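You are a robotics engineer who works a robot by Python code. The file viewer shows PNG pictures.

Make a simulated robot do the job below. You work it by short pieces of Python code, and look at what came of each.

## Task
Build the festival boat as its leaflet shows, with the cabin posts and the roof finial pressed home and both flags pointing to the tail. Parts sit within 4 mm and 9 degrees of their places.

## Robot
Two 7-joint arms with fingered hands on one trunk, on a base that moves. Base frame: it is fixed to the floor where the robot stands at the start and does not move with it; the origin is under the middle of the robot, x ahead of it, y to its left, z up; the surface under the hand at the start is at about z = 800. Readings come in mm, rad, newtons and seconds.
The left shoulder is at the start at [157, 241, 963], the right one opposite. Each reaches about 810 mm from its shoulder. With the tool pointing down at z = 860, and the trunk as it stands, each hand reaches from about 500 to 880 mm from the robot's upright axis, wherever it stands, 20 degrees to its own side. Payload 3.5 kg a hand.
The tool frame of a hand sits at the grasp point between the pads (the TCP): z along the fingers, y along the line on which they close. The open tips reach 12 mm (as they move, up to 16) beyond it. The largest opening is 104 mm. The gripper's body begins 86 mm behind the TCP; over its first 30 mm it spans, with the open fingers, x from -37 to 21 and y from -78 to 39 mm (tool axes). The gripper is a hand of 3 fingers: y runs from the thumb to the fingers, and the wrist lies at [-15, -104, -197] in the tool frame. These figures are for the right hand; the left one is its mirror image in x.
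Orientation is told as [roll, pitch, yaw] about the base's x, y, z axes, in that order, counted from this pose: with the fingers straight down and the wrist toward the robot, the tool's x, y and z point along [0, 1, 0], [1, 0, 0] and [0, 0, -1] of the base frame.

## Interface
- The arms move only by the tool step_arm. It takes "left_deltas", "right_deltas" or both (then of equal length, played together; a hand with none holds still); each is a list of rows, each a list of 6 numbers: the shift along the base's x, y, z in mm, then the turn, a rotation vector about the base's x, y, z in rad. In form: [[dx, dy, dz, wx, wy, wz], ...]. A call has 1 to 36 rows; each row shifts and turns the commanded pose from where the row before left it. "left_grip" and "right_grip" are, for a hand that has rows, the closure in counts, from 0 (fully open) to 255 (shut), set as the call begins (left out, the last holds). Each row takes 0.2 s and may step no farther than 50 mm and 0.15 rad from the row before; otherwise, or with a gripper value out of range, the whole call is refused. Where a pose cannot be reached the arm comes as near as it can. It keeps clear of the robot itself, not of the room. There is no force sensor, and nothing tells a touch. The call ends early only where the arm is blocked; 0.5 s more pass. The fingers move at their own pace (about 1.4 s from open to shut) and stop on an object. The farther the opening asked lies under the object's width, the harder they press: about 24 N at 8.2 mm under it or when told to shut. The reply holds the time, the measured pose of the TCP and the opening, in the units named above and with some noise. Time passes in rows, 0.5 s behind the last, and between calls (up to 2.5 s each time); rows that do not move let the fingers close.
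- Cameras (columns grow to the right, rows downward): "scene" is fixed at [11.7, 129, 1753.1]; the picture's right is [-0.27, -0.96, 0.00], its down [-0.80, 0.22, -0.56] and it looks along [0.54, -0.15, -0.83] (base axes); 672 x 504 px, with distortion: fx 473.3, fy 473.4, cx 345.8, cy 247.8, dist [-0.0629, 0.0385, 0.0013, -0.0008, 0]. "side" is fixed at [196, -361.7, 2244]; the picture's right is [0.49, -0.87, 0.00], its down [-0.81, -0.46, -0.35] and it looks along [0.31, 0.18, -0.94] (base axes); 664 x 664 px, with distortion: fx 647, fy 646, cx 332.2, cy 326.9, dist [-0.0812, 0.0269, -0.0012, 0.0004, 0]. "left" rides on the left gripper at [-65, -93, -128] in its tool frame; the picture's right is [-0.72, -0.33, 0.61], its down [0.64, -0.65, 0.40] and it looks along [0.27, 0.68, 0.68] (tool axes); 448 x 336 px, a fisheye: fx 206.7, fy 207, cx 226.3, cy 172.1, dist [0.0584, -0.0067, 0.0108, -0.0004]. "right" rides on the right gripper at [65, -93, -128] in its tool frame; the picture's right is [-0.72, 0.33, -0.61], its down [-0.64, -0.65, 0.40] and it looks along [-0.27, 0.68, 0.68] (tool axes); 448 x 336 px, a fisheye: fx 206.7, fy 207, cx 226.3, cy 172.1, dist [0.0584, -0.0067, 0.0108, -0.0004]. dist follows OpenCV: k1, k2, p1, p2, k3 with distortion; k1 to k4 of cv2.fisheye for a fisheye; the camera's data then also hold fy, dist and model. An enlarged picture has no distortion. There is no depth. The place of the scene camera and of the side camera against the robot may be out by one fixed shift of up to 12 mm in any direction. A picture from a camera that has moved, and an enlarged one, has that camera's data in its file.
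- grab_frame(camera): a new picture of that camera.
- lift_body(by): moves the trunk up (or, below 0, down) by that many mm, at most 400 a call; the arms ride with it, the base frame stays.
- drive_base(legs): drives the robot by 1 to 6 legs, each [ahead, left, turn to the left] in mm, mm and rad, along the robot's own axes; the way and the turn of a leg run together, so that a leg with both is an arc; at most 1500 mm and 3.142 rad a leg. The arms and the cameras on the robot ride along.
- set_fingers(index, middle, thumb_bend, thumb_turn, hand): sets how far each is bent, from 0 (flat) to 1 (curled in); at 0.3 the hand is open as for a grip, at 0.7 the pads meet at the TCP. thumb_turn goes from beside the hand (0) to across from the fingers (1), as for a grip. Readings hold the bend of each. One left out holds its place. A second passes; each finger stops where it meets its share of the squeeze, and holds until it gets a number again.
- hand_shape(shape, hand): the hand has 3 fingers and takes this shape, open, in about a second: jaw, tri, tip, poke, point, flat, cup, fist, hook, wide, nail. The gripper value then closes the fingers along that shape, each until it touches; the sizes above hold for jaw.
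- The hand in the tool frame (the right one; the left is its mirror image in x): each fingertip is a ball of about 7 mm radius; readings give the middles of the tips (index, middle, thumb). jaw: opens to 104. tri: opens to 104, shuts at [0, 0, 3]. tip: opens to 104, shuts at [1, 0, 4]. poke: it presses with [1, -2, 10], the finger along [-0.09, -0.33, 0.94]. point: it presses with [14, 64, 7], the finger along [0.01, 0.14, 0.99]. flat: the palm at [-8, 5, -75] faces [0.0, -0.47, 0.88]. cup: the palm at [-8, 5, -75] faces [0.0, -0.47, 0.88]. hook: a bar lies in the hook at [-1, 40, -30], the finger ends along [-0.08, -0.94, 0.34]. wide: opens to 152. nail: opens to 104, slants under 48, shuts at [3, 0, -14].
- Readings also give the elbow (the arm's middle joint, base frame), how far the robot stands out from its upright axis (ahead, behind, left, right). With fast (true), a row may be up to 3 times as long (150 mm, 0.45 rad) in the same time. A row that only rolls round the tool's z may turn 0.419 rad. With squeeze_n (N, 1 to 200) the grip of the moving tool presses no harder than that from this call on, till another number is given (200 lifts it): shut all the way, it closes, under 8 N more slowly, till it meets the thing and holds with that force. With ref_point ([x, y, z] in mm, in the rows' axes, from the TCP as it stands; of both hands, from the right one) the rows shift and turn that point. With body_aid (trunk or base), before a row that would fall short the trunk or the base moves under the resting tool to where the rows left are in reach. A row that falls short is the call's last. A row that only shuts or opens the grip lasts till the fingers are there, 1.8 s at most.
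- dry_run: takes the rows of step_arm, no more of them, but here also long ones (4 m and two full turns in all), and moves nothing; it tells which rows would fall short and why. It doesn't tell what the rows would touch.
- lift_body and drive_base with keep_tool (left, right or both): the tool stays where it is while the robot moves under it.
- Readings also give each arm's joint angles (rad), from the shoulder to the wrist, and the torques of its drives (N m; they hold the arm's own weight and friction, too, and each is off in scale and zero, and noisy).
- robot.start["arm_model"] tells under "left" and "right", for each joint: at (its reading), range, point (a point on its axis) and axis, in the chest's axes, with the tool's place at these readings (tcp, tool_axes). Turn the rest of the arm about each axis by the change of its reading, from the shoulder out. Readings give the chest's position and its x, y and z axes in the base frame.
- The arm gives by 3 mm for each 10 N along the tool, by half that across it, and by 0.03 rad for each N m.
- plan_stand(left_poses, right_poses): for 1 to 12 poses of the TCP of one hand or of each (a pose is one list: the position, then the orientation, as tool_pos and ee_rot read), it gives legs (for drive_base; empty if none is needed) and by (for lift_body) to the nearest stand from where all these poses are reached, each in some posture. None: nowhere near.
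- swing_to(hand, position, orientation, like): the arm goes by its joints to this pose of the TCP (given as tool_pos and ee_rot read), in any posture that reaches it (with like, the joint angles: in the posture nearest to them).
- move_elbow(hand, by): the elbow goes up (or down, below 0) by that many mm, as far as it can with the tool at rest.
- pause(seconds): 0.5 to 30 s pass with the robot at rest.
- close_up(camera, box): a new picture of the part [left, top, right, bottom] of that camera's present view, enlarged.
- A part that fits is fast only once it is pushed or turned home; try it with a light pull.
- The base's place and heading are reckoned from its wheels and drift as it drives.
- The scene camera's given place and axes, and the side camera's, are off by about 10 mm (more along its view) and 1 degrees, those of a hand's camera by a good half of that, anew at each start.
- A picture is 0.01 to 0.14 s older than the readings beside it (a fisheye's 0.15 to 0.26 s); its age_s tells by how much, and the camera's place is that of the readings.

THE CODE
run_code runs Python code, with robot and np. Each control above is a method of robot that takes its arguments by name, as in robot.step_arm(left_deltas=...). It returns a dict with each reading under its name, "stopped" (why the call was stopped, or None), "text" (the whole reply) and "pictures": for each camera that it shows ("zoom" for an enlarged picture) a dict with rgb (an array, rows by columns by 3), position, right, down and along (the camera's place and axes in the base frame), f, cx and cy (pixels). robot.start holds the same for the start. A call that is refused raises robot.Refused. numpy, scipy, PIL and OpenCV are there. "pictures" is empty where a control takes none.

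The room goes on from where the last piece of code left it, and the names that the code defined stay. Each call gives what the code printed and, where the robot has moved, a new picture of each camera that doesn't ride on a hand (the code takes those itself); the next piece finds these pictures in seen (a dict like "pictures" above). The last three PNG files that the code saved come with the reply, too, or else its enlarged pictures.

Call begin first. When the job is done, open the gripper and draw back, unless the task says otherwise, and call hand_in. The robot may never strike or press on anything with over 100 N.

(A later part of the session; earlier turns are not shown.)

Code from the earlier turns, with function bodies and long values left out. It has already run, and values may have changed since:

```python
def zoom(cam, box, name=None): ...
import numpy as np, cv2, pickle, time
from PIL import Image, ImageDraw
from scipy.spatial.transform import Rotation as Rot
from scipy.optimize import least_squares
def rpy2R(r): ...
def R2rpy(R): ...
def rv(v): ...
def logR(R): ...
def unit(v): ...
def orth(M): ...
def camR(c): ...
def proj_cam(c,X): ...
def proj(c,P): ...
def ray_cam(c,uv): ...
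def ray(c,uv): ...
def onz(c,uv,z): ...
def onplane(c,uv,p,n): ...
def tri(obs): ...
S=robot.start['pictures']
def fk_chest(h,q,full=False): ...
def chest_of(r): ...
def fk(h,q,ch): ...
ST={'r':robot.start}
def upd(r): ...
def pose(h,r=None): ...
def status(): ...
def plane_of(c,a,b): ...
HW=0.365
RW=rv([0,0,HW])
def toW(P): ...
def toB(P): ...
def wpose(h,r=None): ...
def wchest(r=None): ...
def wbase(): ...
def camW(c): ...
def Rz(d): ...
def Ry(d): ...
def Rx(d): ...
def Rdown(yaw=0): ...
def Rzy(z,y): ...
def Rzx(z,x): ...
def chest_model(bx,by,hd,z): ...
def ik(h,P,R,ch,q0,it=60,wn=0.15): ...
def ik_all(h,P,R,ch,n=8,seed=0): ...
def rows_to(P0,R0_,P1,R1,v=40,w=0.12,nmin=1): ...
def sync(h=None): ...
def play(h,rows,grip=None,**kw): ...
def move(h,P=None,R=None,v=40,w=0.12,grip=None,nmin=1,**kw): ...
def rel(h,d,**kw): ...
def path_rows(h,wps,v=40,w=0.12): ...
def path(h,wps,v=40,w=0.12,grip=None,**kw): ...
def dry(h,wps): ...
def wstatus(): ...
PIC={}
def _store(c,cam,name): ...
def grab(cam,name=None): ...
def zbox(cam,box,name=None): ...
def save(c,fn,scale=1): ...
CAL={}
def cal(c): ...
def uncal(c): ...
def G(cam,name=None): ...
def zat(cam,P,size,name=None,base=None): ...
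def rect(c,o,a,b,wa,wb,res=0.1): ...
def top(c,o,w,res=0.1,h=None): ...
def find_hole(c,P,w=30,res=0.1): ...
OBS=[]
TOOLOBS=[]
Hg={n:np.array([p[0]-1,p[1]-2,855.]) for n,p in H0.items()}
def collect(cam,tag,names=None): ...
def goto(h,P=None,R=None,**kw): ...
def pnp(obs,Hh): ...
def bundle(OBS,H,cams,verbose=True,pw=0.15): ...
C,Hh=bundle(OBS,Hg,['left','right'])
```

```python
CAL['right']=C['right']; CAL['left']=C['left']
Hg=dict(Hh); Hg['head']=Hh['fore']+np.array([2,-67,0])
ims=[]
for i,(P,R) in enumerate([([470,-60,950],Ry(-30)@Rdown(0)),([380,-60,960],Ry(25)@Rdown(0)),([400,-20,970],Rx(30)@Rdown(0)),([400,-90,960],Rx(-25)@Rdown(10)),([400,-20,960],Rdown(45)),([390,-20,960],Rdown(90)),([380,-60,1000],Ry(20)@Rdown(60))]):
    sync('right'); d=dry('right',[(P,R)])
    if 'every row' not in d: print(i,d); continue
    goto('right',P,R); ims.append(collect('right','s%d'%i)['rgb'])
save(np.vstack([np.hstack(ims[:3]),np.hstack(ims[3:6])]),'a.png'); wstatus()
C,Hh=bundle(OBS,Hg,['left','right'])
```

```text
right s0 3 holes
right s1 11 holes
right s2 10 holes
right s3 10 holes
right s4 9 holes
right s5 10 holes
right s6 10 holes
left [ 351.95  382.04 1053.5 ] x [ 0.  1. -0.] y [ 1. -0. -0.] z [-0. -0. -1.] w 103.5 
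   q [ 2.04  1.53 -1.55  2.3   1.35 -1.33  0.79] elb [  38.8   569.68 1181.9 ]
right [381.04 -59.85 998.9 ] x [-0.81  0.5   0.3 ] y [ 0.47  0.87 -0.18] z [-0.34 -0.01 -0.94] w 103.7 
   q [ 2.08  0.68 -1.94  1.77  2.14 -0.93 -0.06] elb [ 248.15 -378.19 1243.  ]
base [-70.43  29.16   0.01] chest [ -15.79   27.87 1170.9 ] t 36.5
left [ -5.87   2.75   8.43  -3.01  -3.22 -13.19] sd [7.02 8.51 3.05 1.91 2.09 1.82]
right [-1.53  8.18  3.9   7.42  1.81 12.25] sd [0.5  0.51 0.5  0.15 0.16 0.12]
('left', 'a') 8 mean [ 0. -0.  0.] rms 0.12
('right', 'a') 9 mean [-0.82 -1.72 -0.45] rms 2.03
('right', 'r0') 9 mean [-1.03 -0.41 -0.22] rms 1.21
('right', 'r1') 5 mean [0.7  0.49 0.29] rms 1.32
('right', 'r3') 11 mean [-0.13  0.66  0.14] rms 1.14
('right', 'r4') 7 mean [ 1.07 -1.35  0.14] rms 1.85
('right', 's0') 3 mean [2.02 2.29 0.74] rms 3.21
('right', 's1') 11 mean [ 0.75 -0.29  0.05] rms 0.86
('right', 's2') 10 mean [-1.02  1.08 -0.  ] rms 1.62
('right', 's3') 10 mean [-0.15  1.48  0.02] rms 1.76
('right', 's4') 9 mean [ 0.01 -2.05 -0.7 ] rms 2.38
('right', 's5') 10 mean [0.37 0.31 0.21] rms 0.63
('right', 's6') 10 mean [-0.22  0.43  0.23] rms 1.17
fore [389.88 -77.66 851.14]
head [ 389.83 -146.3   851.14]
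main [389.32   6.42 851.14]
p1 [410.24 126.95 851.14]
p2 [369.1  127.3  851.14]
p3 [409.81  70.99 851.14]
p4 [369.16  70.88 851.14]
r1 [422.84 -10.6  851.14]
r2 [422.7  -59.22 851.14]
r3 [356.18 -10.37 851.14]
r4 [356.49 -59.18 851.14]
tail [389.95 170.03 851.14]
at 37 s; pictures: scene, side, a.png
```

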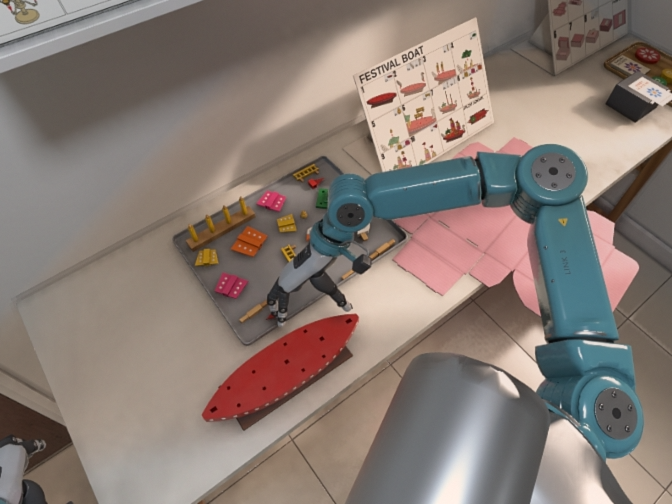

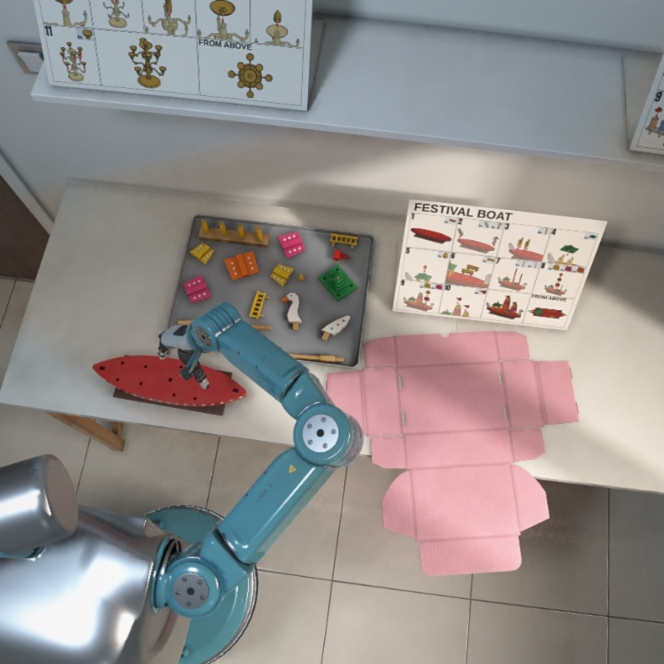

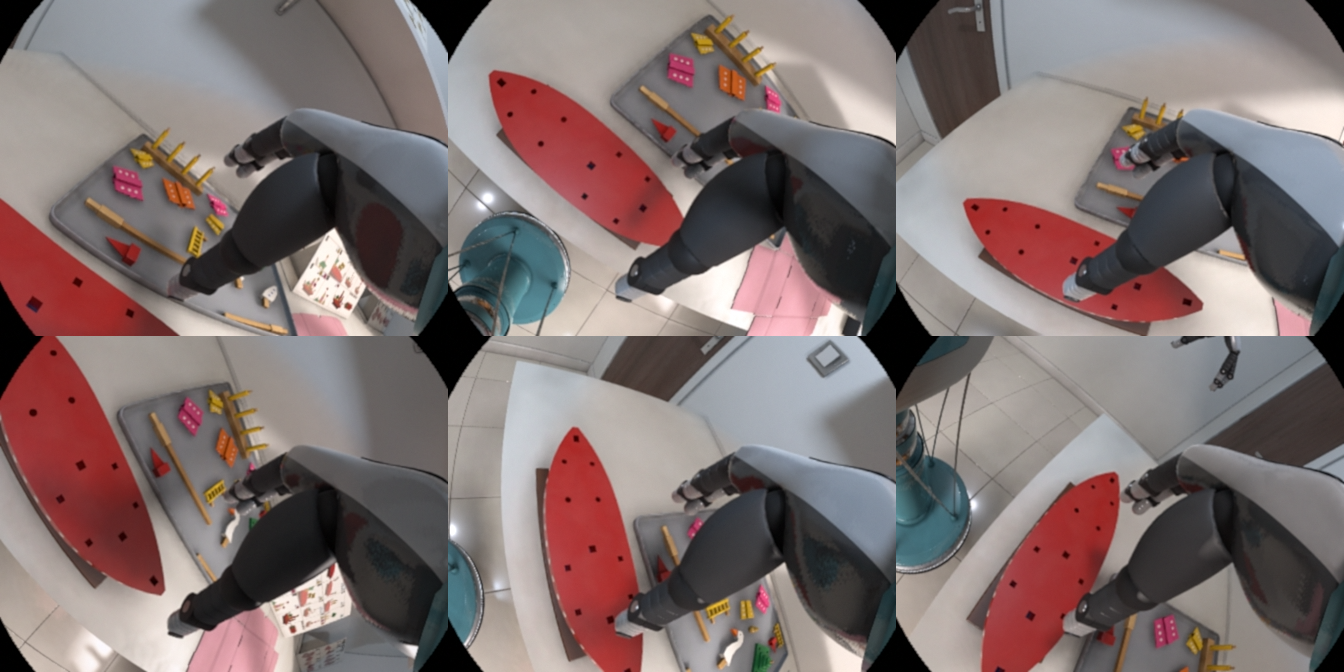

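```python
tags=[]
for o in OBS:
    if (o[0],o[1]) not in tags: tags.append((o[0],o[1]))
alltags=[('left','a'),('right','a')]+[('right','r%d'%i) for i in range(5)]+[('right','s%d'%i) for i in range(7)]
TO=dict(zip(alltags,TOOLOBS))
MT={}
for h in ['left','right']:
    L=[t for t in TOOLOBS if t[0]==h]
    MT[h]=(np.mean([t[3][1].T@(t[1]-t[3][0]) for t in L],0), Rot.from_matrix([t[3][1].T@t[2] for t in L]).mean().as_matrix())
print(MT)
for tg in alltags:
    cam,p,R,(P,Rt),q,ch=TO[tg]; Pf,Rf,_=fk(cam,q,ch)
    Rc=R@MT[cam][1].T; Pc=p-Rc@MT[cam][0]
    print(tg,'cam-tool',Pc-P,logR(Rc@Rt.T)*1000,'fk-tool',Pf-P,logR(Rf@Rt.T)*1000)
def alt(mode):
    out=[]
    for o in OBS:
        cam,p,R,(P,Rt),q,ch=TO[(o[0],o[1])]
        if mode=='fk': P,Rt,_=fk(cam,q,ch)
        c=dict(o[3]); c['position']=P+Rt@MT[cam][0]; R2=Rt@MT[cam][1]; c['right'],c['down'],c['along']=R2.T
        out.append((o[0],o[1],o[2],c)+o[4:])
    return out
for m in ['tool','fk']:
    print(m); _=bundle(alt(m),Hg,['left','right'])
```

```text
{'left': (array([ -65.34,  -91.96, -126.91]), array([[-0.72,  0.64,  0.27],
       [-0.32, -0.65,  0.69],
       [ 0.61,  0.41,  0.68]])), 'right': (array([  63.96,  -92.9 , -128.06]), array([[-0.72, -0.64, -0.27],
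       [ 0.33, -0.65,  0.68],
       [-0.61,  0.4 ,  0.68]]))}
('left', 'a') cam-tool [-0.  0.  0.] [ 0. -0. -0.] fk-tool [ 1.14 -1.25 -1.96] [-0.52 -0.9  -1.46]
('right', 'a') cam-tool [1.03 0.45 0.7 ] [ 2.5  -1.59  1.11] fk-tool [-0.05 -1.08 -0.5 ] [ 0.17 -0.05 -0.65]
('right', 'r0') cam-tool [-0.12 -0.1  -0.47] [ 0.15 -0.23  0.47] fk-tool [-1.14  0.77  0.38] [ 0.21 -0.21  1.31]
('right', 'r1') cam-tool [-1.64 -1.27 -1.39] [-1.25  0.43  0.5 ] fk-tool [-0.91  0.11 -0.09] [-0.22 -2.9   1.79]
('right', 'r2') cam-tool [ 0.06  0.01 -0.22] [ 0.96 -0.89 -0.88] fk-tool [ 0.63  0.8  -0.88] [ 0.46  1.06 -1.03]
('right', 'r3') cam-tool [-0.81 -0.13 -0.65] [-0.6   1.47 -0.16] fk-tool [-0.63 -0.03  0.19] [-1.97  0.15  2.63]
('right', 'r4') cam-tool [ 1.02 -0.05 -0.44] [ 0.85 -0.12  0.84] fk-tool [-0.88 -2.72 -2.25] [0.74 1.3  0.92]
('right', 's0') cam-tool [ 0.23 -0.47 -0.9 ] [ 1.09  1.04 -2.68] fk-tool [ 0.23 -2.33 -1.31] [ 2.05 -1.04 -2.44]
('right', 's1') cam-tool [1.11 2.22 1.92] [0.56 0.13 0.42] fk-tool [-0.32  1.85  1.23] [-0.29  1.93  0.87]
('right', 's2') cam-tool [ 0.16 -2.18  0.25] [-0.4   1.92  1.01] fk-tool [ 0.34 -0.86 -0.58] [ 0.06 -0.47  1.3 ]
('right', 's3') cam-tool [ 1.28 -1.11  0.76] [-0.78 -3.34 -0.43] fk-tool [-0.5  -1.03  0.05] [-1.05 -0.98  0.05]
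('right', 's4') cam-tool [ 0.9   0.03 -1.44] [-0.83 -1.22  0.56] fk-tool [ 0.41 -0.97  0.21] [-2.49 -1.74  0.59]
('right', 's5') cam-tool [ 0.19 -0.47  0.47] [-0.16 -1.6  -0.25] fk-tool [ 1.44 -1.16 -0.2 ] [-1.96 -0.78 -1.82]
('right', 's6') cam-tool [-0.67  0.3   0.89] [2.77 1.92 1.05] fk-tool [0.23 0.18 0.46] [ 1.71 -0.24  1.98]
tool
left [ -3.62   5.63   6.7   -6.08   0.4  -13.43] sd [7.   8.48 3.03 1.92 2.1  1.84]
right [-1.49  3.83  5.47  8.06  1.16 10.7 ] sd [0.51 0.51 0.5  0.15 0.16 0.12]
('left', 'a') 8 mean [-0.  0.  0.] rms 0.14
('right', 'a') 9 mean [ 0.21 -1.58 -0.26] rms 1.67
('right', 'r0') 9 mean [-1.85 -0.52 -0.53] rms 2.03
('right', 'r1') 5 mean [-1.24  0.04 -0.47] rms 1.63
('right', 'r3') 11 mean [-0.85  0.31 -0.13] rms 1.23
('right', 'r4') 7 mean [ 1.43 -0.86  0.04] rms 1.8
('right', 's0') 3 mean [1.76 2.34 0.58] rms 3.12
('right', 's1') 11 mean [1.12 1.65 0.4 ] rms 2.12
('right', 's2') 10 mean [-1.51 -0.36 -0.47] rms 1.69
('right', 's3') 10 mean [0.95 0.02 0.45] rms 1.24
('right', 's4') 9 mean [ 0.35 -2.2  -0.79] rms 2.55
('right', 's5') 10 mean [0.76 0.74 0.52] rms 1.24
('right', 's6') 10 mean [-0.79  1.39  0.56] rms 1.99
fore [389.07 -77.08 849.21]
head [ 389.19 -145.75  849.21]
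main [388.77   7.89 849.21]
p1 [409.83 130.13 849.21]
p2 [368.24 130.14 849.21]
p3 [409.56  73.37 849.21]
p4 [368.36  73.34 849.21]
r1 [422.76  -9.39 849.21]
r2 [422.36 -58.78 849.21]
r3 [355.15  -9.29 849.21]
r4 [355.33 -58.57 849.21]
tail [389.45 173.37 849.21]
fk
left [  1.38   2.23  13.54  -6.51  -1.4  -14.6 ] sd [7.   8.45 3.05 1.9  2.1  1.81]
right [-9.93  8.78 12.05  7.89 -0.96 11.34] sd [0.51 0.51 0.5  0.15 0.16 0.12]
('left', 'a') 8 mean [-0.  0.  0.] rms 0.22
('right', 'a') 9 mean [-0.73 -1.14 -0.3 ] rms 1.44
('right', 'r0') 9 mean [-1.2  -2.   -0.49] rms 2.51
('right', 'r1') 5 mean [-0.02 -1.07 -0.19] rms 1.46
('right', 'r3') 11 mean [-0.46  0.23 -0.08] rms 0.93
('right', 'r4') 7 mean [ 2.    0.89 -0.06] rms 2.28
('right', 's0') 3 mean [1.54 2.53 0.5 ] rms 3.09
('right', 's1') 11 mean [1.15 0.38 0.21] rms 1.29
('right', 's2') 10 mean [-1.06  0.17 -0.25] rms 1.23
('right', 's3') 10 mean [0.45 0.48 0.3 ] rms 1.02
('right', 's4') 9 mean [ 0.09 -1.91 -0.77] rms 2.25
('right', 's5') 10 mean [0.04 1.38 0.71] rms 1.66
('right', 's6') 10 mean [-0.96  1.15  0.42] rms 1.84
fore [389.19 -76.94 850.8 ]
head [ 388.83 -145.59  850.8 ]
main [389.6    7.46 850.8 ]
p1 [411.81 128.7  850.8 ]
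p2 [370.25 128.45 850.8 ]
p3 [410.74  72.2  850.8 ]
p4 [369.85  72.61 850.8 ]
r1 [423.17 -10.06 850.8 ]
r2 [422.26 -58.95 850.8 ]
r3 [355.99  -9.11 850.8 ]
r4 [355.83 -58.19 850.8 ]
tail [391.82 171.68 850.8 ]
at 37 s; pictures: none, as the robot has not moved
```

```python
def avgpose(tg,w=(1,1,1)):
    cam,p,R,(P,Rt),q,ch=TO[tg]; Pf,Rf,_=fk(cam,q,ch)
    Rc=R@MT[cam][1].T; Pc=p-Rc@MT[cam][0]; w=np.array(w)/sum(w)
    return w[0]*Pc+w[1]*P+w[2]*Pf, Rot.from_matrix([Rc,Rt,Rf]).mean(weights=w).as_matrix()
def hullpts(g):
    # g: x,y,z,yaw, tail,pa,pb,pw,ra,rb,rw,fore,head  (along the hull, + toward the tail)
    x,y,z,yaw,tl,pa,pb,pw,ra,rb,rw,fo,he=g
    L=dict(main=(0,0),tail=(0,tl),p1=(pw,pa),p2=(-pw,pa),p3=(pw,pb),p4=(-pw,pb),r1=(rw,ra),r2=(rw,rb),r3=(-rw,ra),r4=(-rw,rb),fore=(0,fo),head=(0,he))
    R=rv([0,0,yaw/1000]); return {k:np.array([x,y,z])+R@np.array([a,b,0]) for k,(a,b) in L.items()}
g0=np.array([389,7,851,0,163,120,64,20.3,-17,-65.5,33.2,-84,-152.5])
def fitmodel(use,cam='right',sp=0.5,sr=1.0,verbose=True):
    tg=[t for t in alltags if t[0]==cam and any((o[0],o[1])==t for o in OBS)]
    ob={t:[(o[2],ray_cam(o[3],o[4])) for o in OBS if (o[0],o[1])==t] for t in tg}
    AP={t:avgpose(t) for t in tg}; JJ={}
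    for t in tg:
        q,ch=TO[t][4],TO[t][5]; p,r,pts,ax=fk_chest(cam,q,True); JJ[t]=(ch[1]@np.cross(ax,p-pts).T,ch[1]@ax.T)
    nm=13+6+3+7+3
    def res(x,split=False):
        g=x[:13]; he=x[13:19]; it=x[19:22]*('intr' in use); dq=x[22:29]/1000*('dq' in use); wr=x[29:32]/1000*('wr' in use); H=hullpts(g); out=[]; pr=[]
        for i,t in enumerate(tg):
            n=x[nm+6*i:nm+6*i+6]; P,Rt=AP[t]
            P=P+n[:3]+JJ[t][0]@dq; Rt=rv(n[3:]/1000+JJ[t][1]@dq)@Rt
            R=Rt@MT[cam][1]; p=P+Rt@MT[cam][0]+R@he[3:]; R=rv(wr)@R@rv(he[:3]/1000)
            d=np.array([b for a,b in ob[t]]); d=d/d[:,2:]; d=d*[1+it[0]/1000,1+it[0]/1000,1]+[it[1]/1000,it[2]/1000,0]; D=d@R.T; D/=np.linalg.norm(D,axis=1)[:,None]
            v=np.array([H[a] for a,b in ob[t]])-p
            out.append(((v-D*(v*D).sum(1)[:,None])/0.06).ravel()); pr.append(np.r_[n[:3]/sp,n[3:]/sr])
        p2=np.r_[x[13:16]/15,x[16:19]/8,x[19:22]/10,x[22:29]/10,x[29:32]/10]
        if split: return np.concatenate(out),np.array(pr)
        return np.r_[np.concatenate(out),np.concatenate(pr),p2]
    x0=np.r_[g0,np.zeros(nm-13+6*len(tg))]
    s=least_squares(res,x0,method='lm'); a,b=res(s.x,True)
    print(use,'cost',round(2*s.cost),'img rms',(np.sqrt((a**2).mean())*0.06).round(3),'pose',np.sqrt((b**2).mean(0))*np.r_[[sp]*3,[sr]*3]); print('  g',s.x[:13],'\n  he',s.x[13:19],'intr',s.x[19:22],'dq',s.x[22:29],'wr',s.x[29:32])
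    return s.x,b
for use in [[],['intr'],['dq'],['wr'],['intr','dq','wr']]: x,b=fitmodel(use)
print(b*[.5,.5,.5,1,1,1])
```

```text
[] cost 1318 img rms 0.055 pose [0.86 1.13 0.72 3.54 1.14 7.97]
  g [ 389.13    6.71  850.38    3.57  161.92  119.43   63.79   20.24  -17.16  -65.74   33.41  -83.99 -151.95] 
  he [-4.79 12.59 -2.23  5.16  0.74 12.86] intr [0. 0. 0.] dq [0. 0. 0. 0. 0. 0. 0.] wr [0. 0. 0.]
['intr'] cost 1300 img rms 0.056 pose [0.85 1.12 0.69 3.28 1.16 7.97]
  g [ 389.15    6.64  850.75    2.91  161.6   119.19   63.67   20.19  -17.13  -65.62   33.32  -83.83 -151.68] 
  he [-3.33 15.81 -1.84  5.29  0.55 12.06] intr [-2.35 -3.57  2.46] dq [0. 0. 0. 0. 0. 0. 0.] wr [0. 0. 0.]
['dq'] cost 1155 img rms 0.056 pose [1.11 1.22 0.82 3.41 1.24 6.81]
  g [ 391.46    4.04  858.34  -10.48  161.76  119.29   63.69   20.22  -17.13  -65.62   33.36  -83.83 -151.59] 
  he [-8.82 12.12  0.04  6.37  0.33 11.74] intr [0. 0. 0.] dq [13.23  6.64  4.19  1.49 10.03 -6.65  2.44] wr [0. 0. 0.]
['wr'] cost 1285 img rms 0.055 pose [0.78 1.1  0.82 3.52 1.13 7.8 ]
  g [ 389.01    7.72  850.31   15.83  162.4   119.76   63.94   20.29  -17.19  -65.84   33.47  -84.1  -152.1 ] 
  he [-7.4  12.57 -3.43  5.33  0.93 12.57] intr [0. 0. 0.] dq [0. 0. 0. 0. 0. 0. 0.] wr [ 3.98 -2.92 13.19]
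['intr', 'dq', 'wr'] cost 1083 img rms 0.057 pose [0.95 1.08 0.99 3.02 1.22 6.53]
  g [ 389.52    5.78  856.21    5.92  162.07  119.49   63.77   20.22  -17.14  -65.62   33.32  -83.81 -151.5 ] 
  he [-7.2  17.34  1.26  6.37  1.01  9.67] intr [-5.13 -4.77  5.14] dq [ 5.01  4.82  6.37  0.45 14.91 -7.09  4.37] wr [  0.09 -12.05  20.53]
[[  0.    -0.33   0.71  -1.17  -0.04   0.59]
 [ -1.14  -0.04   0.58  -1.04   0.07   2.43]
 [ -0.11   0.07  -1.35   3.89   0.79 -15.16]
 [  0.67   1.86   0.73   0.55  -0.39  12.13]
 [  0.94  -0.97   1.    -1.5   -0.88  -0.52]
 [ -0.41   1.08   1.39   0.07   0.57  -0.22]
 [  1.68  -0.19  -0.32   2.19  -2.02  -0.97]
 [ -1.8    1.11   0.67  -5.54   2.36   1.95]
 [  0.06  -0.63   0.27   5.86   0.77  -1.68]
 [ -1.04  -2.51  -1.05  -3.7    0.68  -6.93]
 [  0.81   0.69  -1.82   0.09   0.74  -0.51]
 [  0.34  -0.13  -0.81   2.43  -2.17   8.46]]
at 37 s; pictures: none, as the robot has not moved
```

```python
OBS_old=OBS; OBS=[]; TO={}; alltags=[]
CAL['right']=(rv(np.array([-4.8,12.6,-2.2])/1000),np.array([5.2,.7,12.]))
Hg=hullpts(np.array([389.13,6.71,850.38,3.57,161.92,119.43,63.79,20.24,-17.16,-65.74,33.41,-83.99,-151.95]))
def settle(s=1.0): return upd(robot.pause(seconds=s))
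def collect2(cam,tag):
    settle(); b=collect(cam,tag); TO[(cam,tag)]=TOOLOBS[-1]; alltags.append((cam,tag)); return b
collect2('right','t')
for i,(P,R) in enumerate([([390,-20,960],Rdown(90)),([400,-20,960],Rdown(45)),([400,-90,960],Rx(-25)@Rdown(10)),([400,-20,970],Rx(30)@Rdown(0)),([380,-60,960],Ry(25)@Rdown(0)),([420,-60,935],Rdown(0)),([420,-60,940],Ry(-25)@Rdown(0)),([420,-40,960],Rdown(-40)),([400,-60,1040],Rdown(25)),([400,-100,930],Rdown(20))]):
    sync('right'); d=dry('right',[(P,R)])
    if 'every row' not in d: print(i,d); continue
    goto('right',P,R); collect2('right','t%d'%i)
for use in [[],['intr'],['dq']]: x,b=fitmodel(use)
x,b=fitmodel([]);print(b*[.5,.5,.5,1,1,1])
```

```text
right t 9 holes
right t0 10 holes
right t1 9 holes
right t2 10 holes
right t3 10 holes
right t4 11 holes
right t5 9 holes
right t6 8 holes
right t7 6 holes
right t8 11 holes
right t9 11 holes
[] cost 63 img rms 0.021 pose [0.33 0.41 0.32 0.36 0.31 0.42]
  g [ 389.8     5.84  850.96    1.99  159.64  117.74   62.85   19.95  -16.91  -64.77   32.9   -82.72 -149.59] 
  he [-3.06 12.5  -0.44  4.4   1.9  15.85] intr [0. 0. 0.] dq [0. 0. 0. 0. 0. 0. 0.] wr [0. 0. 0.]
['intr'] cost 62 img rms 0.02 pose [0.34 0.41 0.31 0.35 0.31 0.42]
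  g [ 389.8     5.84  850.9     2.11  159.65  117.75   62.87   19.95  -16.91  -64.79   32.92  -82.75 -149.65] 
  he [-3.55 12.17 -0.64  4.39  1.92 15.96] intr [ 0.34  0.35 -0.58] dq [0. 0. 0. 0. 0. 0. 0.] wr [0. 0. 0.]
['dq'] cost 60 img rms 0.021 pose [0.29 0.37 0.31 0.35 0.24 0.43]
  g [ 389.29    6.14  851.3     4.07  159.55  117.67   62.82   19.94  -16.9   -64.73   32.88  -82.68 -149.5 ] 
  he [-3.22 12.37 -0.24  4.48  1.85 15.91] intr [0. 0. 0.] dq [ 1.18 -0.43 -0.43  1.7  -0.13  0.8  -0.07] wr [0. 0. 0.]
[] cost 63 img rms 0.021 pose [0.33 0.41 0.32 0.36 0.31 0.42]
  g [ 389.8     5.84  850.96    1.99  159.64  117.74   62.85   19.95  -16.91  -64.77   32.9   -82.72 -149.59] 
  he [-3.06 12.5  -0.44  4.4   1.9  15.85] intr [0. 0. 0.] dq [0. 0. 0. 0. 0. 0. 0.] wr [0. 0. 0.]
[[ 0.39  0.01  0.03 -0.37 -0.41  0.06]
 [ 0.12 -0.06  0.17  0.49 -0.2  -0.25]
 [-0.39 -0.04 -0.1  -0.08  0.16 -0.01]
 [-0.46  0.22 -0.66  0.27  0.21 -0.16]
 [ 0.04  0.96 -0.47  0.5   0.45  0.26]
 [ 0.09 -0.17 -0.19  0.2  -0.27 -0.3 ]
 [ 0.34 -0.59  0.46 -0.75 -0.26  1.01]
 [-0.14 -0.65  0.19  0.2   0.32 -0.25]
 [ 0.14 -0.    0.17  0.09 -0.54 -0.66]
 [ 0.43  0.22  0.1  -0.25 -0.16  0.35]
 [-0.56  0.1   0.32  0.05  0.09  0.15]]
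at 64 s; pictures: scene, side, 398_zoom.png, 399_zoom.png, 400_zoom.png
```

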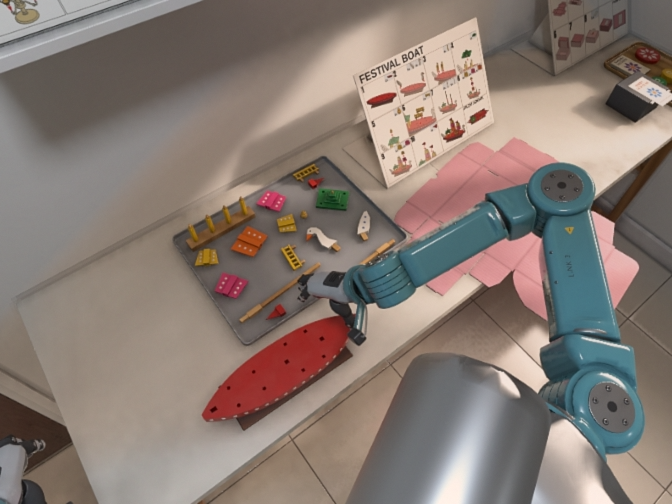

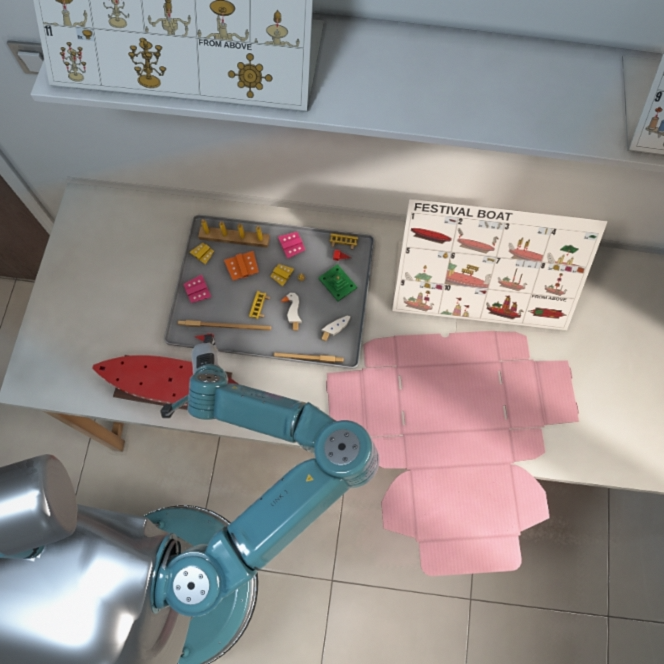

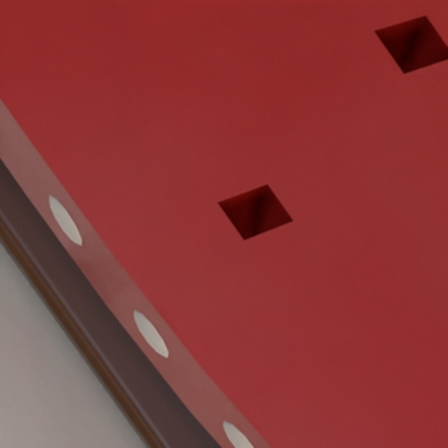

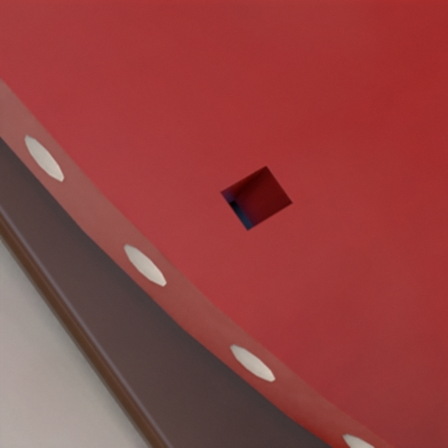

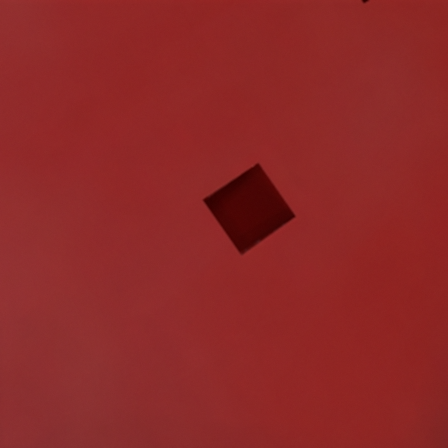

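```python
def blank(): Image.new('RGB',(8,8)).save('z.png')
xR=x.copy()
goto('right',[380,-300,1050],Rdown(0))
Hg=hullpts(xR[:13]); CAL['left']=(rv(np.array([-5.9,2.7,8.4])/1000),np.array([-3,-3.2,-13.]))
for i,(P,R) in enumerate([([400,120,1020],Rdown(0)),([420,110,935],Rdown(0)),([420,100,940],Ry(-25)@Rdown(0)),([380,100,960],Ry(25)@Rdown(0)),([400,60,970],Rx(-30)@Rdown(0)),([400,130,960],Rx(25)@Rdown(-10)),([400,70,960],Rdown(-45)),([390,70,960],Rdown(-90)),([380,90,1000],Ry(20)@Rdown(-60)),([420,90,960],Rdown(40)),([400,140,930],Rdown(-20))]):
    sync('left'); d=dry('left',[(P,R)])
    if 'every row' not in d: print(i,d); continue
    goto('left',P,R); collect2('left','u%d'%i)
L=[TO[t] for t in alltags if t[0]=='left']
MT['left']=(np.mean([t[3][1].T@(t[1]-t[3][0]) for t in L],0), Rot.from_matrix([t[3][1].T@t[2] for t in L]).mean().as_matrix())
xL,b=fitmodel([],cam='left');print(b*[.5,.5,.5,1,1,1])
for n in ['tail','p1','main','r1','head']: print(n,np.median([o[5:7] for o in OBS if o[2]==n],0))
blank()
```

```text
left u0 12 holes
left u1 10 holes
left u2 9 holes
left u3 12 holes
left u4 10 holes
left u5 11 holes
left u6 11 holes
left u7 12 holes
left u8 10 holes
left u9 9 holes
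left u10 12 holes
[] cost 173 img rms 0.039 pose [0.29 0.24 0.28 0.56 0.5  0.52]
  g [ 389.78    6.54  850.12    1.55  159.53  117.62   62.8    19.94  -16.96  -64.84   32.92  -82.78 -149.56] 
  he [-2.96  0.94  0.84  3.67 -2.21 -7.51] intr [0. 0. 0.] dq [0. 0. 0. 0. 0. 0. 0.] wr [0. 0. 0.]
[[-0.11 -0.37 -0.31 -0.68 -0.13  0.24]
 [-0.53 -0.04  0.1   1.32 -0.29 -0.45]
 [ 0.13 -0.47  0.19 -0.19  1.14 -0.61]
 [ 0.15  0.17 -0.49 -0.32  0.11 -0.38]
 [ 0.1  -0.1  -0.12  0.58 -0.26  0.69]
 [-0.57  0.06  0.33  0.2  -0.96  0.45]
 [ 0.01  0.22 -0.28  0.34 -0.11 -0.43]
 [ 0.05 -0.07  0.08  0.38  0.39 -0.16]
 [ 0.22  0.03  0.14 -0.03  0.07  0.77]
 [ 0.42  0.36 -0.12 -0.67 -0.46 -0.71]
 [ 0.13  0.21  0.5   0.12 -0.06  0.48]]
tail [ 8.7  12.56]
p1 [6.6  6.52]
main [8.61 8.6 ]
r1 [6.7  6.67]
head [ 8.63 12.7 ]
at 98 s; pictures: scene, side, z.png
```

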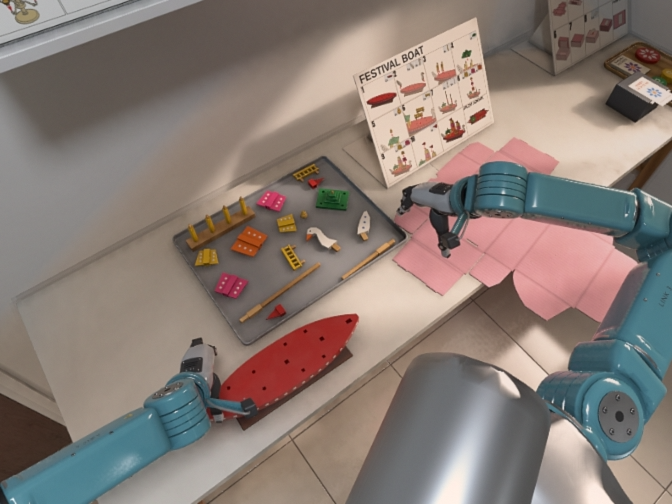

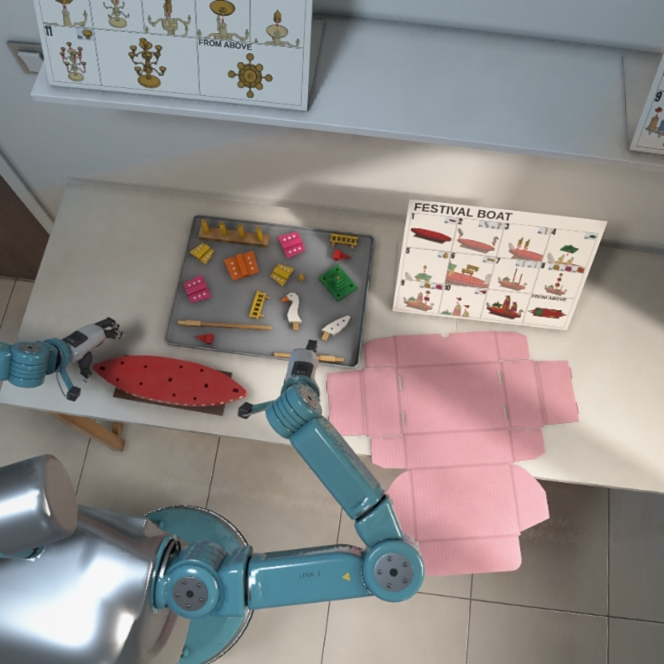

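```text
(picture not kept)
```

```python
lib5 = r'''
HL=dict(main=(0,0),tail=(0,160),p1=(20,118),p2=(-20,118),p3=(20,63),p4=(-20,63),r1=(33,-17),r2=(33,-65),r3=(-33,-17),r4=(-33,-65),fore=(0,-83),head=(0,-150))
HULL=dict(P=np.array([389.8,6.2,850.4]),yaw=0.0018)
def hullR(): return rv([0,0,HULL['yaw']])
def hole(n,dz=0): return HULL['P']+hullR()@np.array([*HL[n],dz])
DR=dict(t=np.zeros(3),yaw=0.0)       # reckoned W -> true W
def RWt(): return rv([0,0,DR['yaw']])@RW.T
def toW(v): return np.asarray(v,float)@RWt().T
def toB(v): return np.asarray(v,float)@RWt()
def ptW(P): return toW(P)+DR['t']
def ptB(P): return toB(np.asarray(P,float)-DR['t'])
def wpose_raw(h,r=None):
    P,R=pose(h,r); return ptW(P), RWt()@R
def wchest(r=None):
    P,R=chest_of(r or ST['r']); return ptW(P), RWt()@R
def wbase():
    b=ST['r']['robot x, y, heading']; p=ptW([b[0],b[1],0]); return np.array([p[0],p[1],b[2]-HW+DR['yaw']])
_TP={}
def wpose(h):
    "tool pose from the three readings, averaged"
    r=ST['r']; key=(h,r['time_s'],DR['yaw'],tuple(DR['t']))
    if key in _TP: return _TP[key]
    P,Rt=wpose_raw(h); Pf,Rf,_=fk(h,r[h+'_joint angles'],wchest())
    c=robot.grab_frame(camera=h)['pictures'][h]; Rc=RWt()@camR(c)@MT[h][1].T; Pc=ptW(c['position'])-Rc@MT[h][0]
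    w=np.array(WTS); w=w/w.sum()
    out=(w[0]*Pc+w[1]*P+w[2]*Pf, Rot.from_matrix([Rc,Rt,Rf]).mean(weights=w).as_matrix())
    _TP[key]=out; return out
def _setcam(c,p,R):
    c['position']=p; c['right'],c['down'],c['along']=R.T.copy(); return c
FIX={}
def _store(c,cam,name):
    c=dict(c); c['cam']=cam; c['cal']=True
    if cam in ('left','right'):
        P,Rt=wpose(cam); c['tool']=(P,Rt); _setcam(c,P+Rt@HE[cam][0],Rt@HE[cam][1])
    else: _setcam(c,*FIX[cam])
    if name: PIC[name]=c
    return c
def G(cam,name=None): return grab(cam,name)
def cal(c): return c
def holes_seen(cam,names=None,w=24,b=None):
    b=b or G(cam); out=[]; H_,W_=b['rgb'].shape[:2]
    for n in (names or HL):
        p=hole(n); u=proj(b,p)
        if not(6<u[0]<W_-6 and 6<u[1]<H_-6): continue
        k=6 if cam in('left','right') else 3
        patch=b['rgb'][max(0,int(u[1])-k):int(u[1])+k,max(0,int(u[0])-k):int(u[0])+k].astype(float)
        if (patch[...,0]>1.35*patch[...,1]).mean()<0.4: continue
        z=zat(cam,p,w+16,base=b)
        if z is None: continue
        f=find_hole(z,p,w=w)
        if f:
            ex={'t':(8.7,12.7),'h':(8.7,12.7),'p':(6.58,6.58),'m':(8.62,8.62),'f':(8.62,8.62),'r':(6.68,6.68)}[n[0]]
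            if abs(f['sx']-ex[0])<0.45 and abs(f['sy']-ex[1])<0.45: out.append((n,f['P'],ray_cam(z,f['uv'])))
    return out
'''
# noise of each reading against the picture-derived pose
Hn=None
WTS=(1,1,1); exec(lib5); open('lib5.py','w').write(lib5)
HE={}
for h,xx in [('right',xR),('left',xL)]:
    tg=[t for t in alltags if t[0]==h]; TP={}
    for t in tg:
        obs=[o for o in OBS if (o[0],o[1])==t]; xv,e=pnp(obs,{n:hole(n) for n in HL}); R=camR(obs[0][3]); TP[t]=(obs[0][3]['position']+R@xv[3:],R@rv(xv[:3]/1000))
    for w in [(1,0,0),(0,1,0),(0,0,1),(1,1,0),(1,1,1)]:
        A=[avgpose(t,w) for t in tg]; ts=np.array([a[1].T@(TP[t][0]-a[0]) for a,t in zip(A,tg)]); Rm=Rot.from_matrix([a[1].T@TP[t][1] for a,t in zip(A,tg)]).mean().as_matrix()
        E=np.array([np.r_[(TP[t][0]-TP[t][1]@Rm.T@ts.mean(0))-a[0],1000*logR(TP[t][1]@Rm.T@a[1].T)] for a,t in zip(A,tg)])
        print(h,w,np.sqrt((E**2).mean(0)),ts.mean(0))
    HE[h]=(ts.mean(0),Rm)
for c in ['scene','side']:
    cc=S[c]; FIX[c]=(RW.T@cc['position'],RW.T@camR(cc))
goto('left',[380,330,1000],Rdown(0)); settle()
FOBS={}
for c in ['scene','side']:
    FOBS[c]=holes_seen(c,w=36); print(c,[(n,(p-hole(n))[:2]) for n,p,_ in FOBS[c]])
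blank()
```

```text
right (1, 0, 0) [0.54 0.68 0.39 1.89 2.75 0.73] [  55.06  -82.33 -119.44]
right (0, 1, 0) [0.85 0.69 0.52 1.86 3.36 0.98] [  55.48  -81.88 -119.38]
right (0, 0, 1) [0.65 0.89 0.73 1.28 3.48 0.84] [  56.08  -81.89 -119.34]
right (1, 1, 0) [0.58 0.39 0.3  1.76 3.   0.52] [  55.27  -82.11 -119.41]
right (1, 1, 1) [0.45 0.44 0.38 1.54 3.12 0.41] [  55.54  -82.04 -119.38]
left (1, 0, 0) [0.69 0.61 0.59 1.66 3.08 0.73] [ -70.69  -98.05 -133.25]
left (0, 1, 0) [0.68 0.56 0.43 1.46 3.12 0.91] [ -70.69  -98.05 -133.25]
left (0, 0, 1) [0.64 0.75 0.58 1.71 2.82 1.15] [ -71.24  -97.23 -132.99]
left (1, 1, 0) [0.59 0.39 0.36 1.46 3.02 0.46] [ -70.69  -98.05 -133.25]
left (1, 1, 1) [0.43 0.33 0.29 1.46 2.91 0.6 ] [ -70.88  -97.78 -133.17]
scene [('main', array([3.36, 8.03])), ('tail', array([ 5.65, 10.01])), ('p1', array([5.3 , 9.23])), ('p2', array([4.81, 9.64])), ('p3', array([4.49, 8.52])), ('p4', array([4.03, 8.93])), ('r1', array([3.49, 7.51])), ('r2', array([2.75, 7.05])), ('r3', array([2.77, 8.19])), ('r4', array([2.11, 7.69])), ('fore', array([2.15, 7.22])), ('head', array([1.19, 6.69]))]
side [('main', array([4.7 , 6.61])), ('tail', array([6.79, 7.5 ])), ('p1', array([6.33, 7.01])), ('p2', array([6.14, 7.51])), ('p3', array([5.58, 6.7 ])), ('p4', array([5.42, 7.19])), ('r1', array([4.58, 6.12])), ('r2', array([3.95, 5.86])), ('r3', array([4.33, 6.89])), ('r4', array([3.71, 6.69])), ('fore', array([3.6 , 6.18])), ('head', array([2.7 , 5.87]))]
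at 100 s; pictures: scene, side, z.png
```

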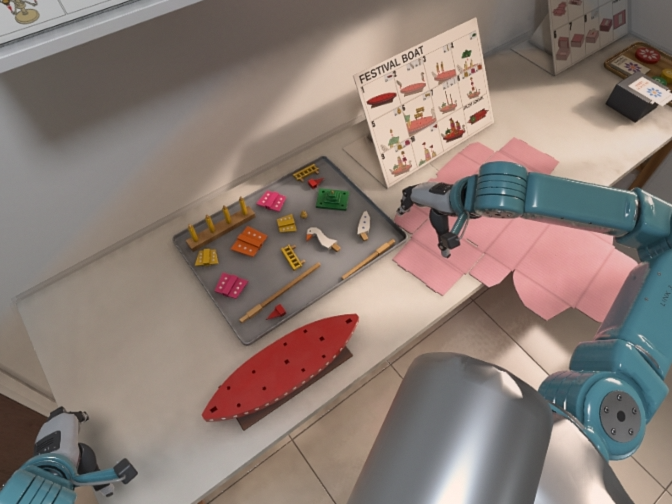

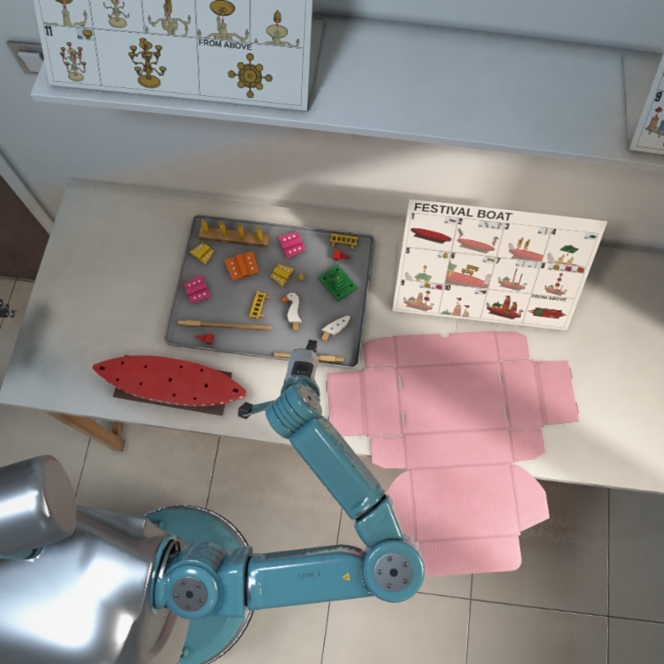

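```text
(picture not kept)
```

```python
def jointfit():
    tg=list(alltags); ob={t:[(o[2],ray_cam(o[3],o[4])) for o in OBS if (o[0],o[1])==t] for t in tg}; AP={t:avgpose(t) for t in tg}
    def res(x):
        H={n:x[:3]+rv([0,0,x[3]/1000])@np.array([*HL[n],0]) for n in HL}; out=[]
        for i,t in enumerate(tg):
            cam=t[0]; he=x[4:10] if cam=='right' else x[10:16]; n=x[16+6*i:22+6*i]; P,Rt=AP[t]
            P=P+n[:3]; Rt=rv(n[3:]/1000)@Rt; R=Rt@MT[cam][1]; p=P+Rt@MT[cam][0]+R@he[3:]; R=R@rv(he[:3]/1000)
            D=np.array([b for a,b in ob[t]])@R.T; v=np.array([H[a] for a,b in ob[t]])-p
            out+= [((v-D*(v*D).sum(1)[:,None])/0.05).ravel(), n[:3]/0.4, n[3:]/0.6]
        return np.concatenate(out)
    s=least_squares(res,np.r_[389.8,6.2,850.4,1.8,xR[13:19],xL[13:19],np.zeros(6*len(tg))],method='lm'); print(2*s.cost,s.x[:16]); return s.x
xj=jointfit(); HULL['P']=xj[:3].copy(); HULL['yaw']=xj[3]/1000
for h,he in [('right',xj[4:10]),('left',xj[10:16])]:
    HE[h]=(MT[h][0]+MT[h][1]@he[3:],MT[h][1]@rv(he[:3]/1000)); print(h,HE[h][0])
FIX0={c:(RW.T@S[c]['position'],RW.T@camR(S[c])) for c in ['scene','side']}
def fitfix(c,pts):
    p0,Ra=FIX0[c]
    def res(x):
        R=Ra@rv(x[:3]/1000); p=p0+x[3:]; out=[]
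        for P,d,s in pts:
            D=R@d; v=P-p; out.append((v-D*(v@D))/s)
        return np.r_[np.concatenate(out),x[:3]/15,x[3:]/12]
    s=least_squares(res,np.zeros(6),method='lm'); FIX[c]=(p0+s.x[3:],Ra@rv(s.x[:3]/1000)); print(c,s.x,2*s.cost,len(pts))
FP={c:[(hole(n),d,0.1) for n,_,d in FOBS[c]] for c in FOBS}
for c in FP: fitfix(c,FP[c])
print(dry('right',[([570,-330,900],Ry(10)@Rdown(20))]))
goto('right',[570,-330,920],Ry(10)@Rdown(20)); settle()
save(G('right'),'a.png',2)
a=zat('right',[615,-227,808],130,'swanR1'); b=zat('right',[598,-336,808],130,'tailR1'); 
save(np.hstack([a['rgb'],b['rgb']]),'b.png',1.5); wstatus()
```

```text
369.5611358236516 [389.77   6.12 850.07   1.36  -3.72  12.86  -0.16   4.     1.87  15.8   -2.93   1.1    1.03   3.56  -2.54  -8.18]
right [  55.64  -82.01 -119.04]
left [ -70.98  -97.67 -132.82]
scene [  7.56   0.3  -12.19  -2.21  -3.58 -12.58] 2.4456396154492657 12
side [ -0.44  -0.07 -12.38   1.2   -2.89  -4.17] 1.096163398461909 12
every row is in reach
right fingertips at the last pose, as now bent (base frame): [[692.0, -63.0, 886.0], [704.0, -75.0, 884.0], [609.0, -143.0, 906.0]]
left [ 378.39  331.59 1001.82] x [ 0.    1.   -0.01] y [ 1. -0.  0.] z [ 0.   -0.01 -1.  ] w 103.5 
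   q [ 2.31  1.32 -2.12  2.31  1.13 -1.14  1.09] elb [  88.19  556.05 1214.6 ]
right [ 570.07 -326.33  919.01] x [-0.33  0.94  0.06] y [ 0.93  0.34 -0.16] z [-0.17 -0.   -0.98] w 103.7 
   q [ 1.71  0.79 -1.72  1.    1.78 -0.96 -0.16] elb [ 236.86 -404.39 1167.5 ]
base [-70.43  29.16   0.01] chest [ -18.24   29.02 1176.8 ] t 103.1
at 103 s; pictures: scene, side, a.png, b.png
```

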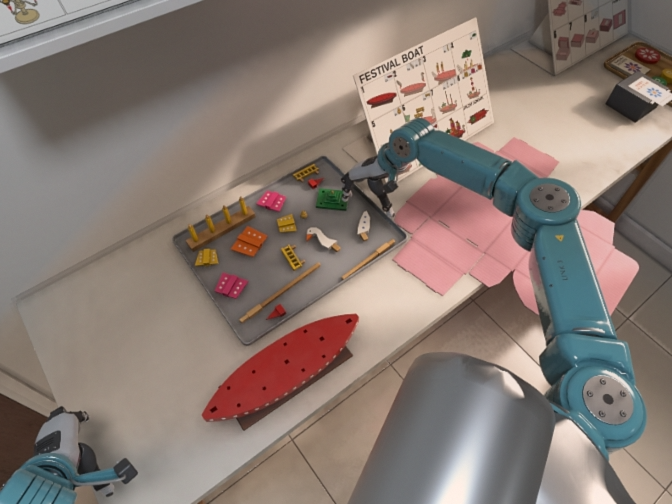

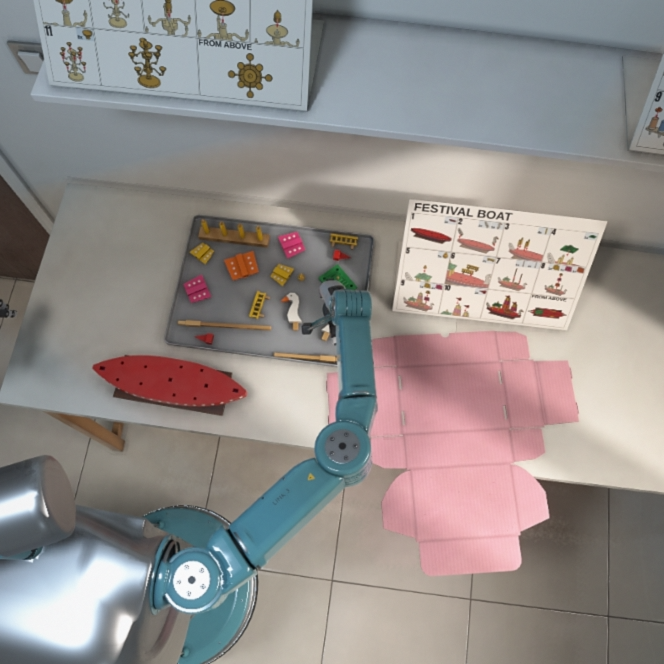

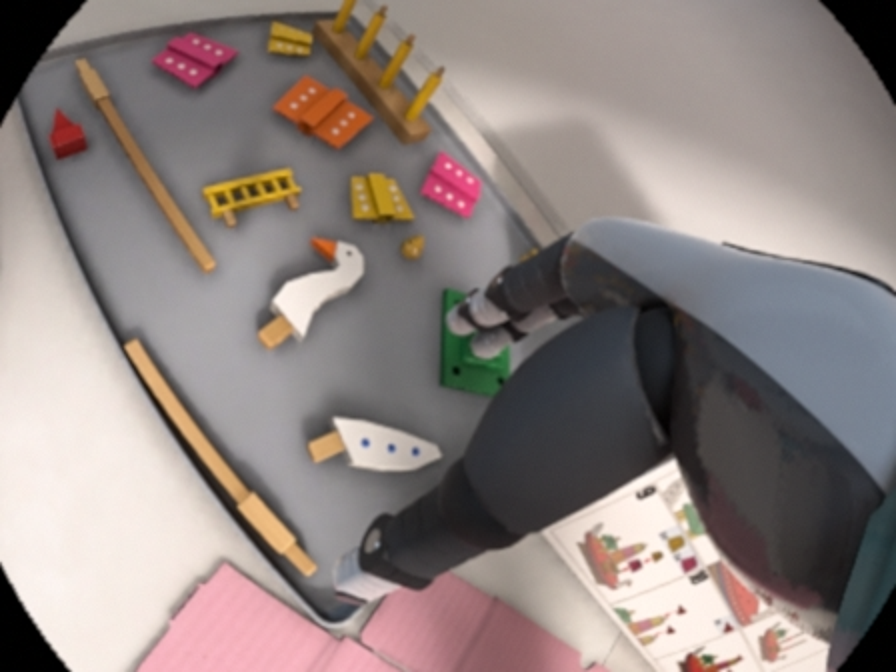

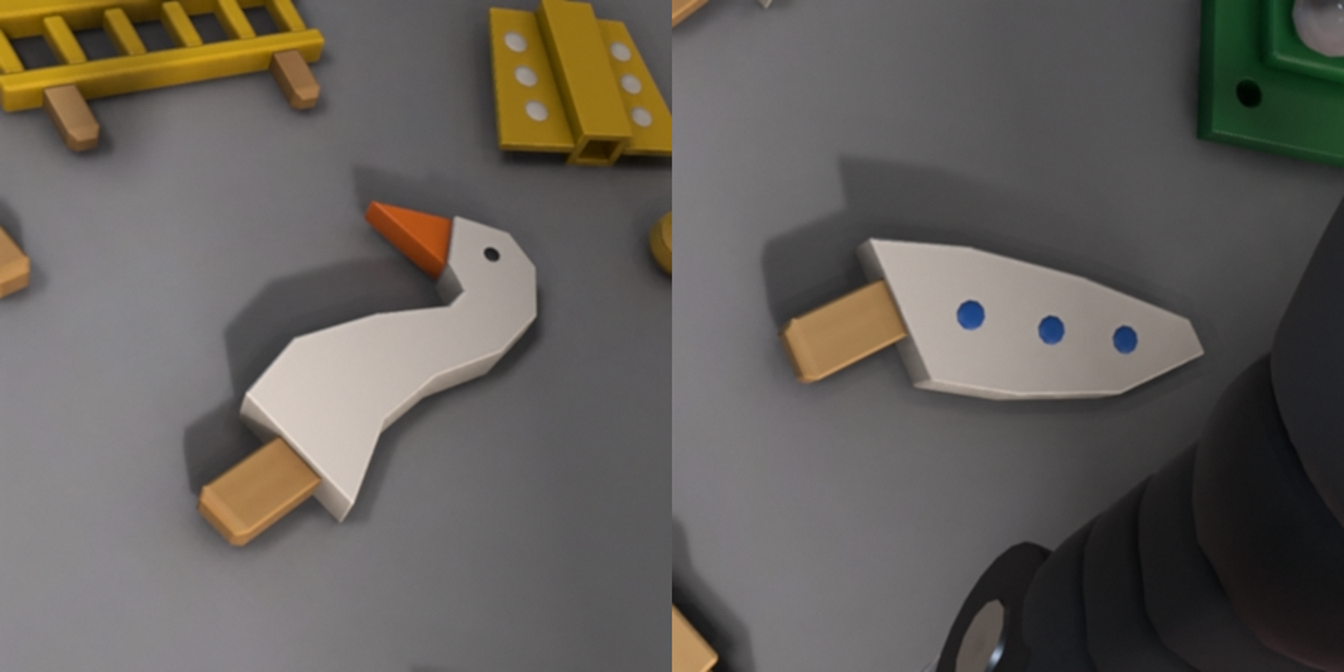

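```python
PP=dict(swan=(612,-232,810,120),tail=(594,-341,810,110),rail1=(618,-148,808,100),rail2=(824,-324,808,100),flag2=(779,-321,810,70),flag1=(511,-38,810,70),roof=(705,-327,812,110),finial=(704,-236,812,50),orange=(715,-86,808,110),pink1=(634,10,808,100),pink2=(791,-198,808,100),y1=(730,19,808,85),y2=(703,-189,808,85),mastLa=(553,10,808,110),mastLb=(560,-150,808,110),mastSa=(507,-335,808,110),mastSb=(503,-230,808,110),postA=(790,0,840,130),postB=(790,-90,840,130))
VIEWS={k:[] for k in PP}
def survey(cam,names=None):
    b=G(cam)
    for k in names or PP:
        x,y,z,s=PP[k]; u=proj(b,[x,y,z])
        if cam in('left','right'):
            uu=u[0] if cam=='right' else 448-u[0]
            if not(25<uu<235 and 20<u[1]<320): continue
        zz=zat(cam,[x,y,z],s,base=b)
        if zz is not None: VIEWS[k].append(zz)
    return b
survey('right')
ims=[]
for P,R in [([560,-140,900],Ry(5)@Rdown(0)),([590,-250,900],Rdown(-35)),([600,-130,900],Rdown(60)),([520,-330,930],Rdown(30))]:
    sync('right'); d=dry('right',[(P,R)])
    if 'every row' not in d: print(P,d); continue
    goto('right',P,R); settle(); ims.append(survey('right')['rgb'])
goto('right',[380,-330,1000],Rdown(0))
for P,R in [([560,40,910],Rdown(-30)),([600,-20,910],Rdown(-50))]:
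    sync('left'); d=dry('left',[(P,R)])
    if 'every row' not in d: print(P,d); continue
    goto('left',P,R); settle(); ims.append(survey('left')['rgb'])
goto('left',[380,330,1000],Rdown(0)); settle()
survey('side'); survey('scene')
print({k:len(v) for k,v in VIEWS.items()})
while len(ims)<6: ims.append(ims[0]*0)
save(np.vstack([np.hstack(ims[:3]),np.hstack(ims[3:6])]),'a.png')
```

```text
{'swan': 7, 'tail': 7, 'rail1': 9, 'rail2': 4, 'flag2': 5, 'flag1': 8, 'roof': 5, 'finial': 7, 'orange': 8, 'pink1': 8, 'pink2': 5, 'y1': 5, 'y2': 7, 'mastLa': 8, 'mastLb': 9, 'mastSa': 6, 'mastSb': 8, 'postA': 4, 'postB': 6}
at 126 s; pictures: scene, side, a.png
```

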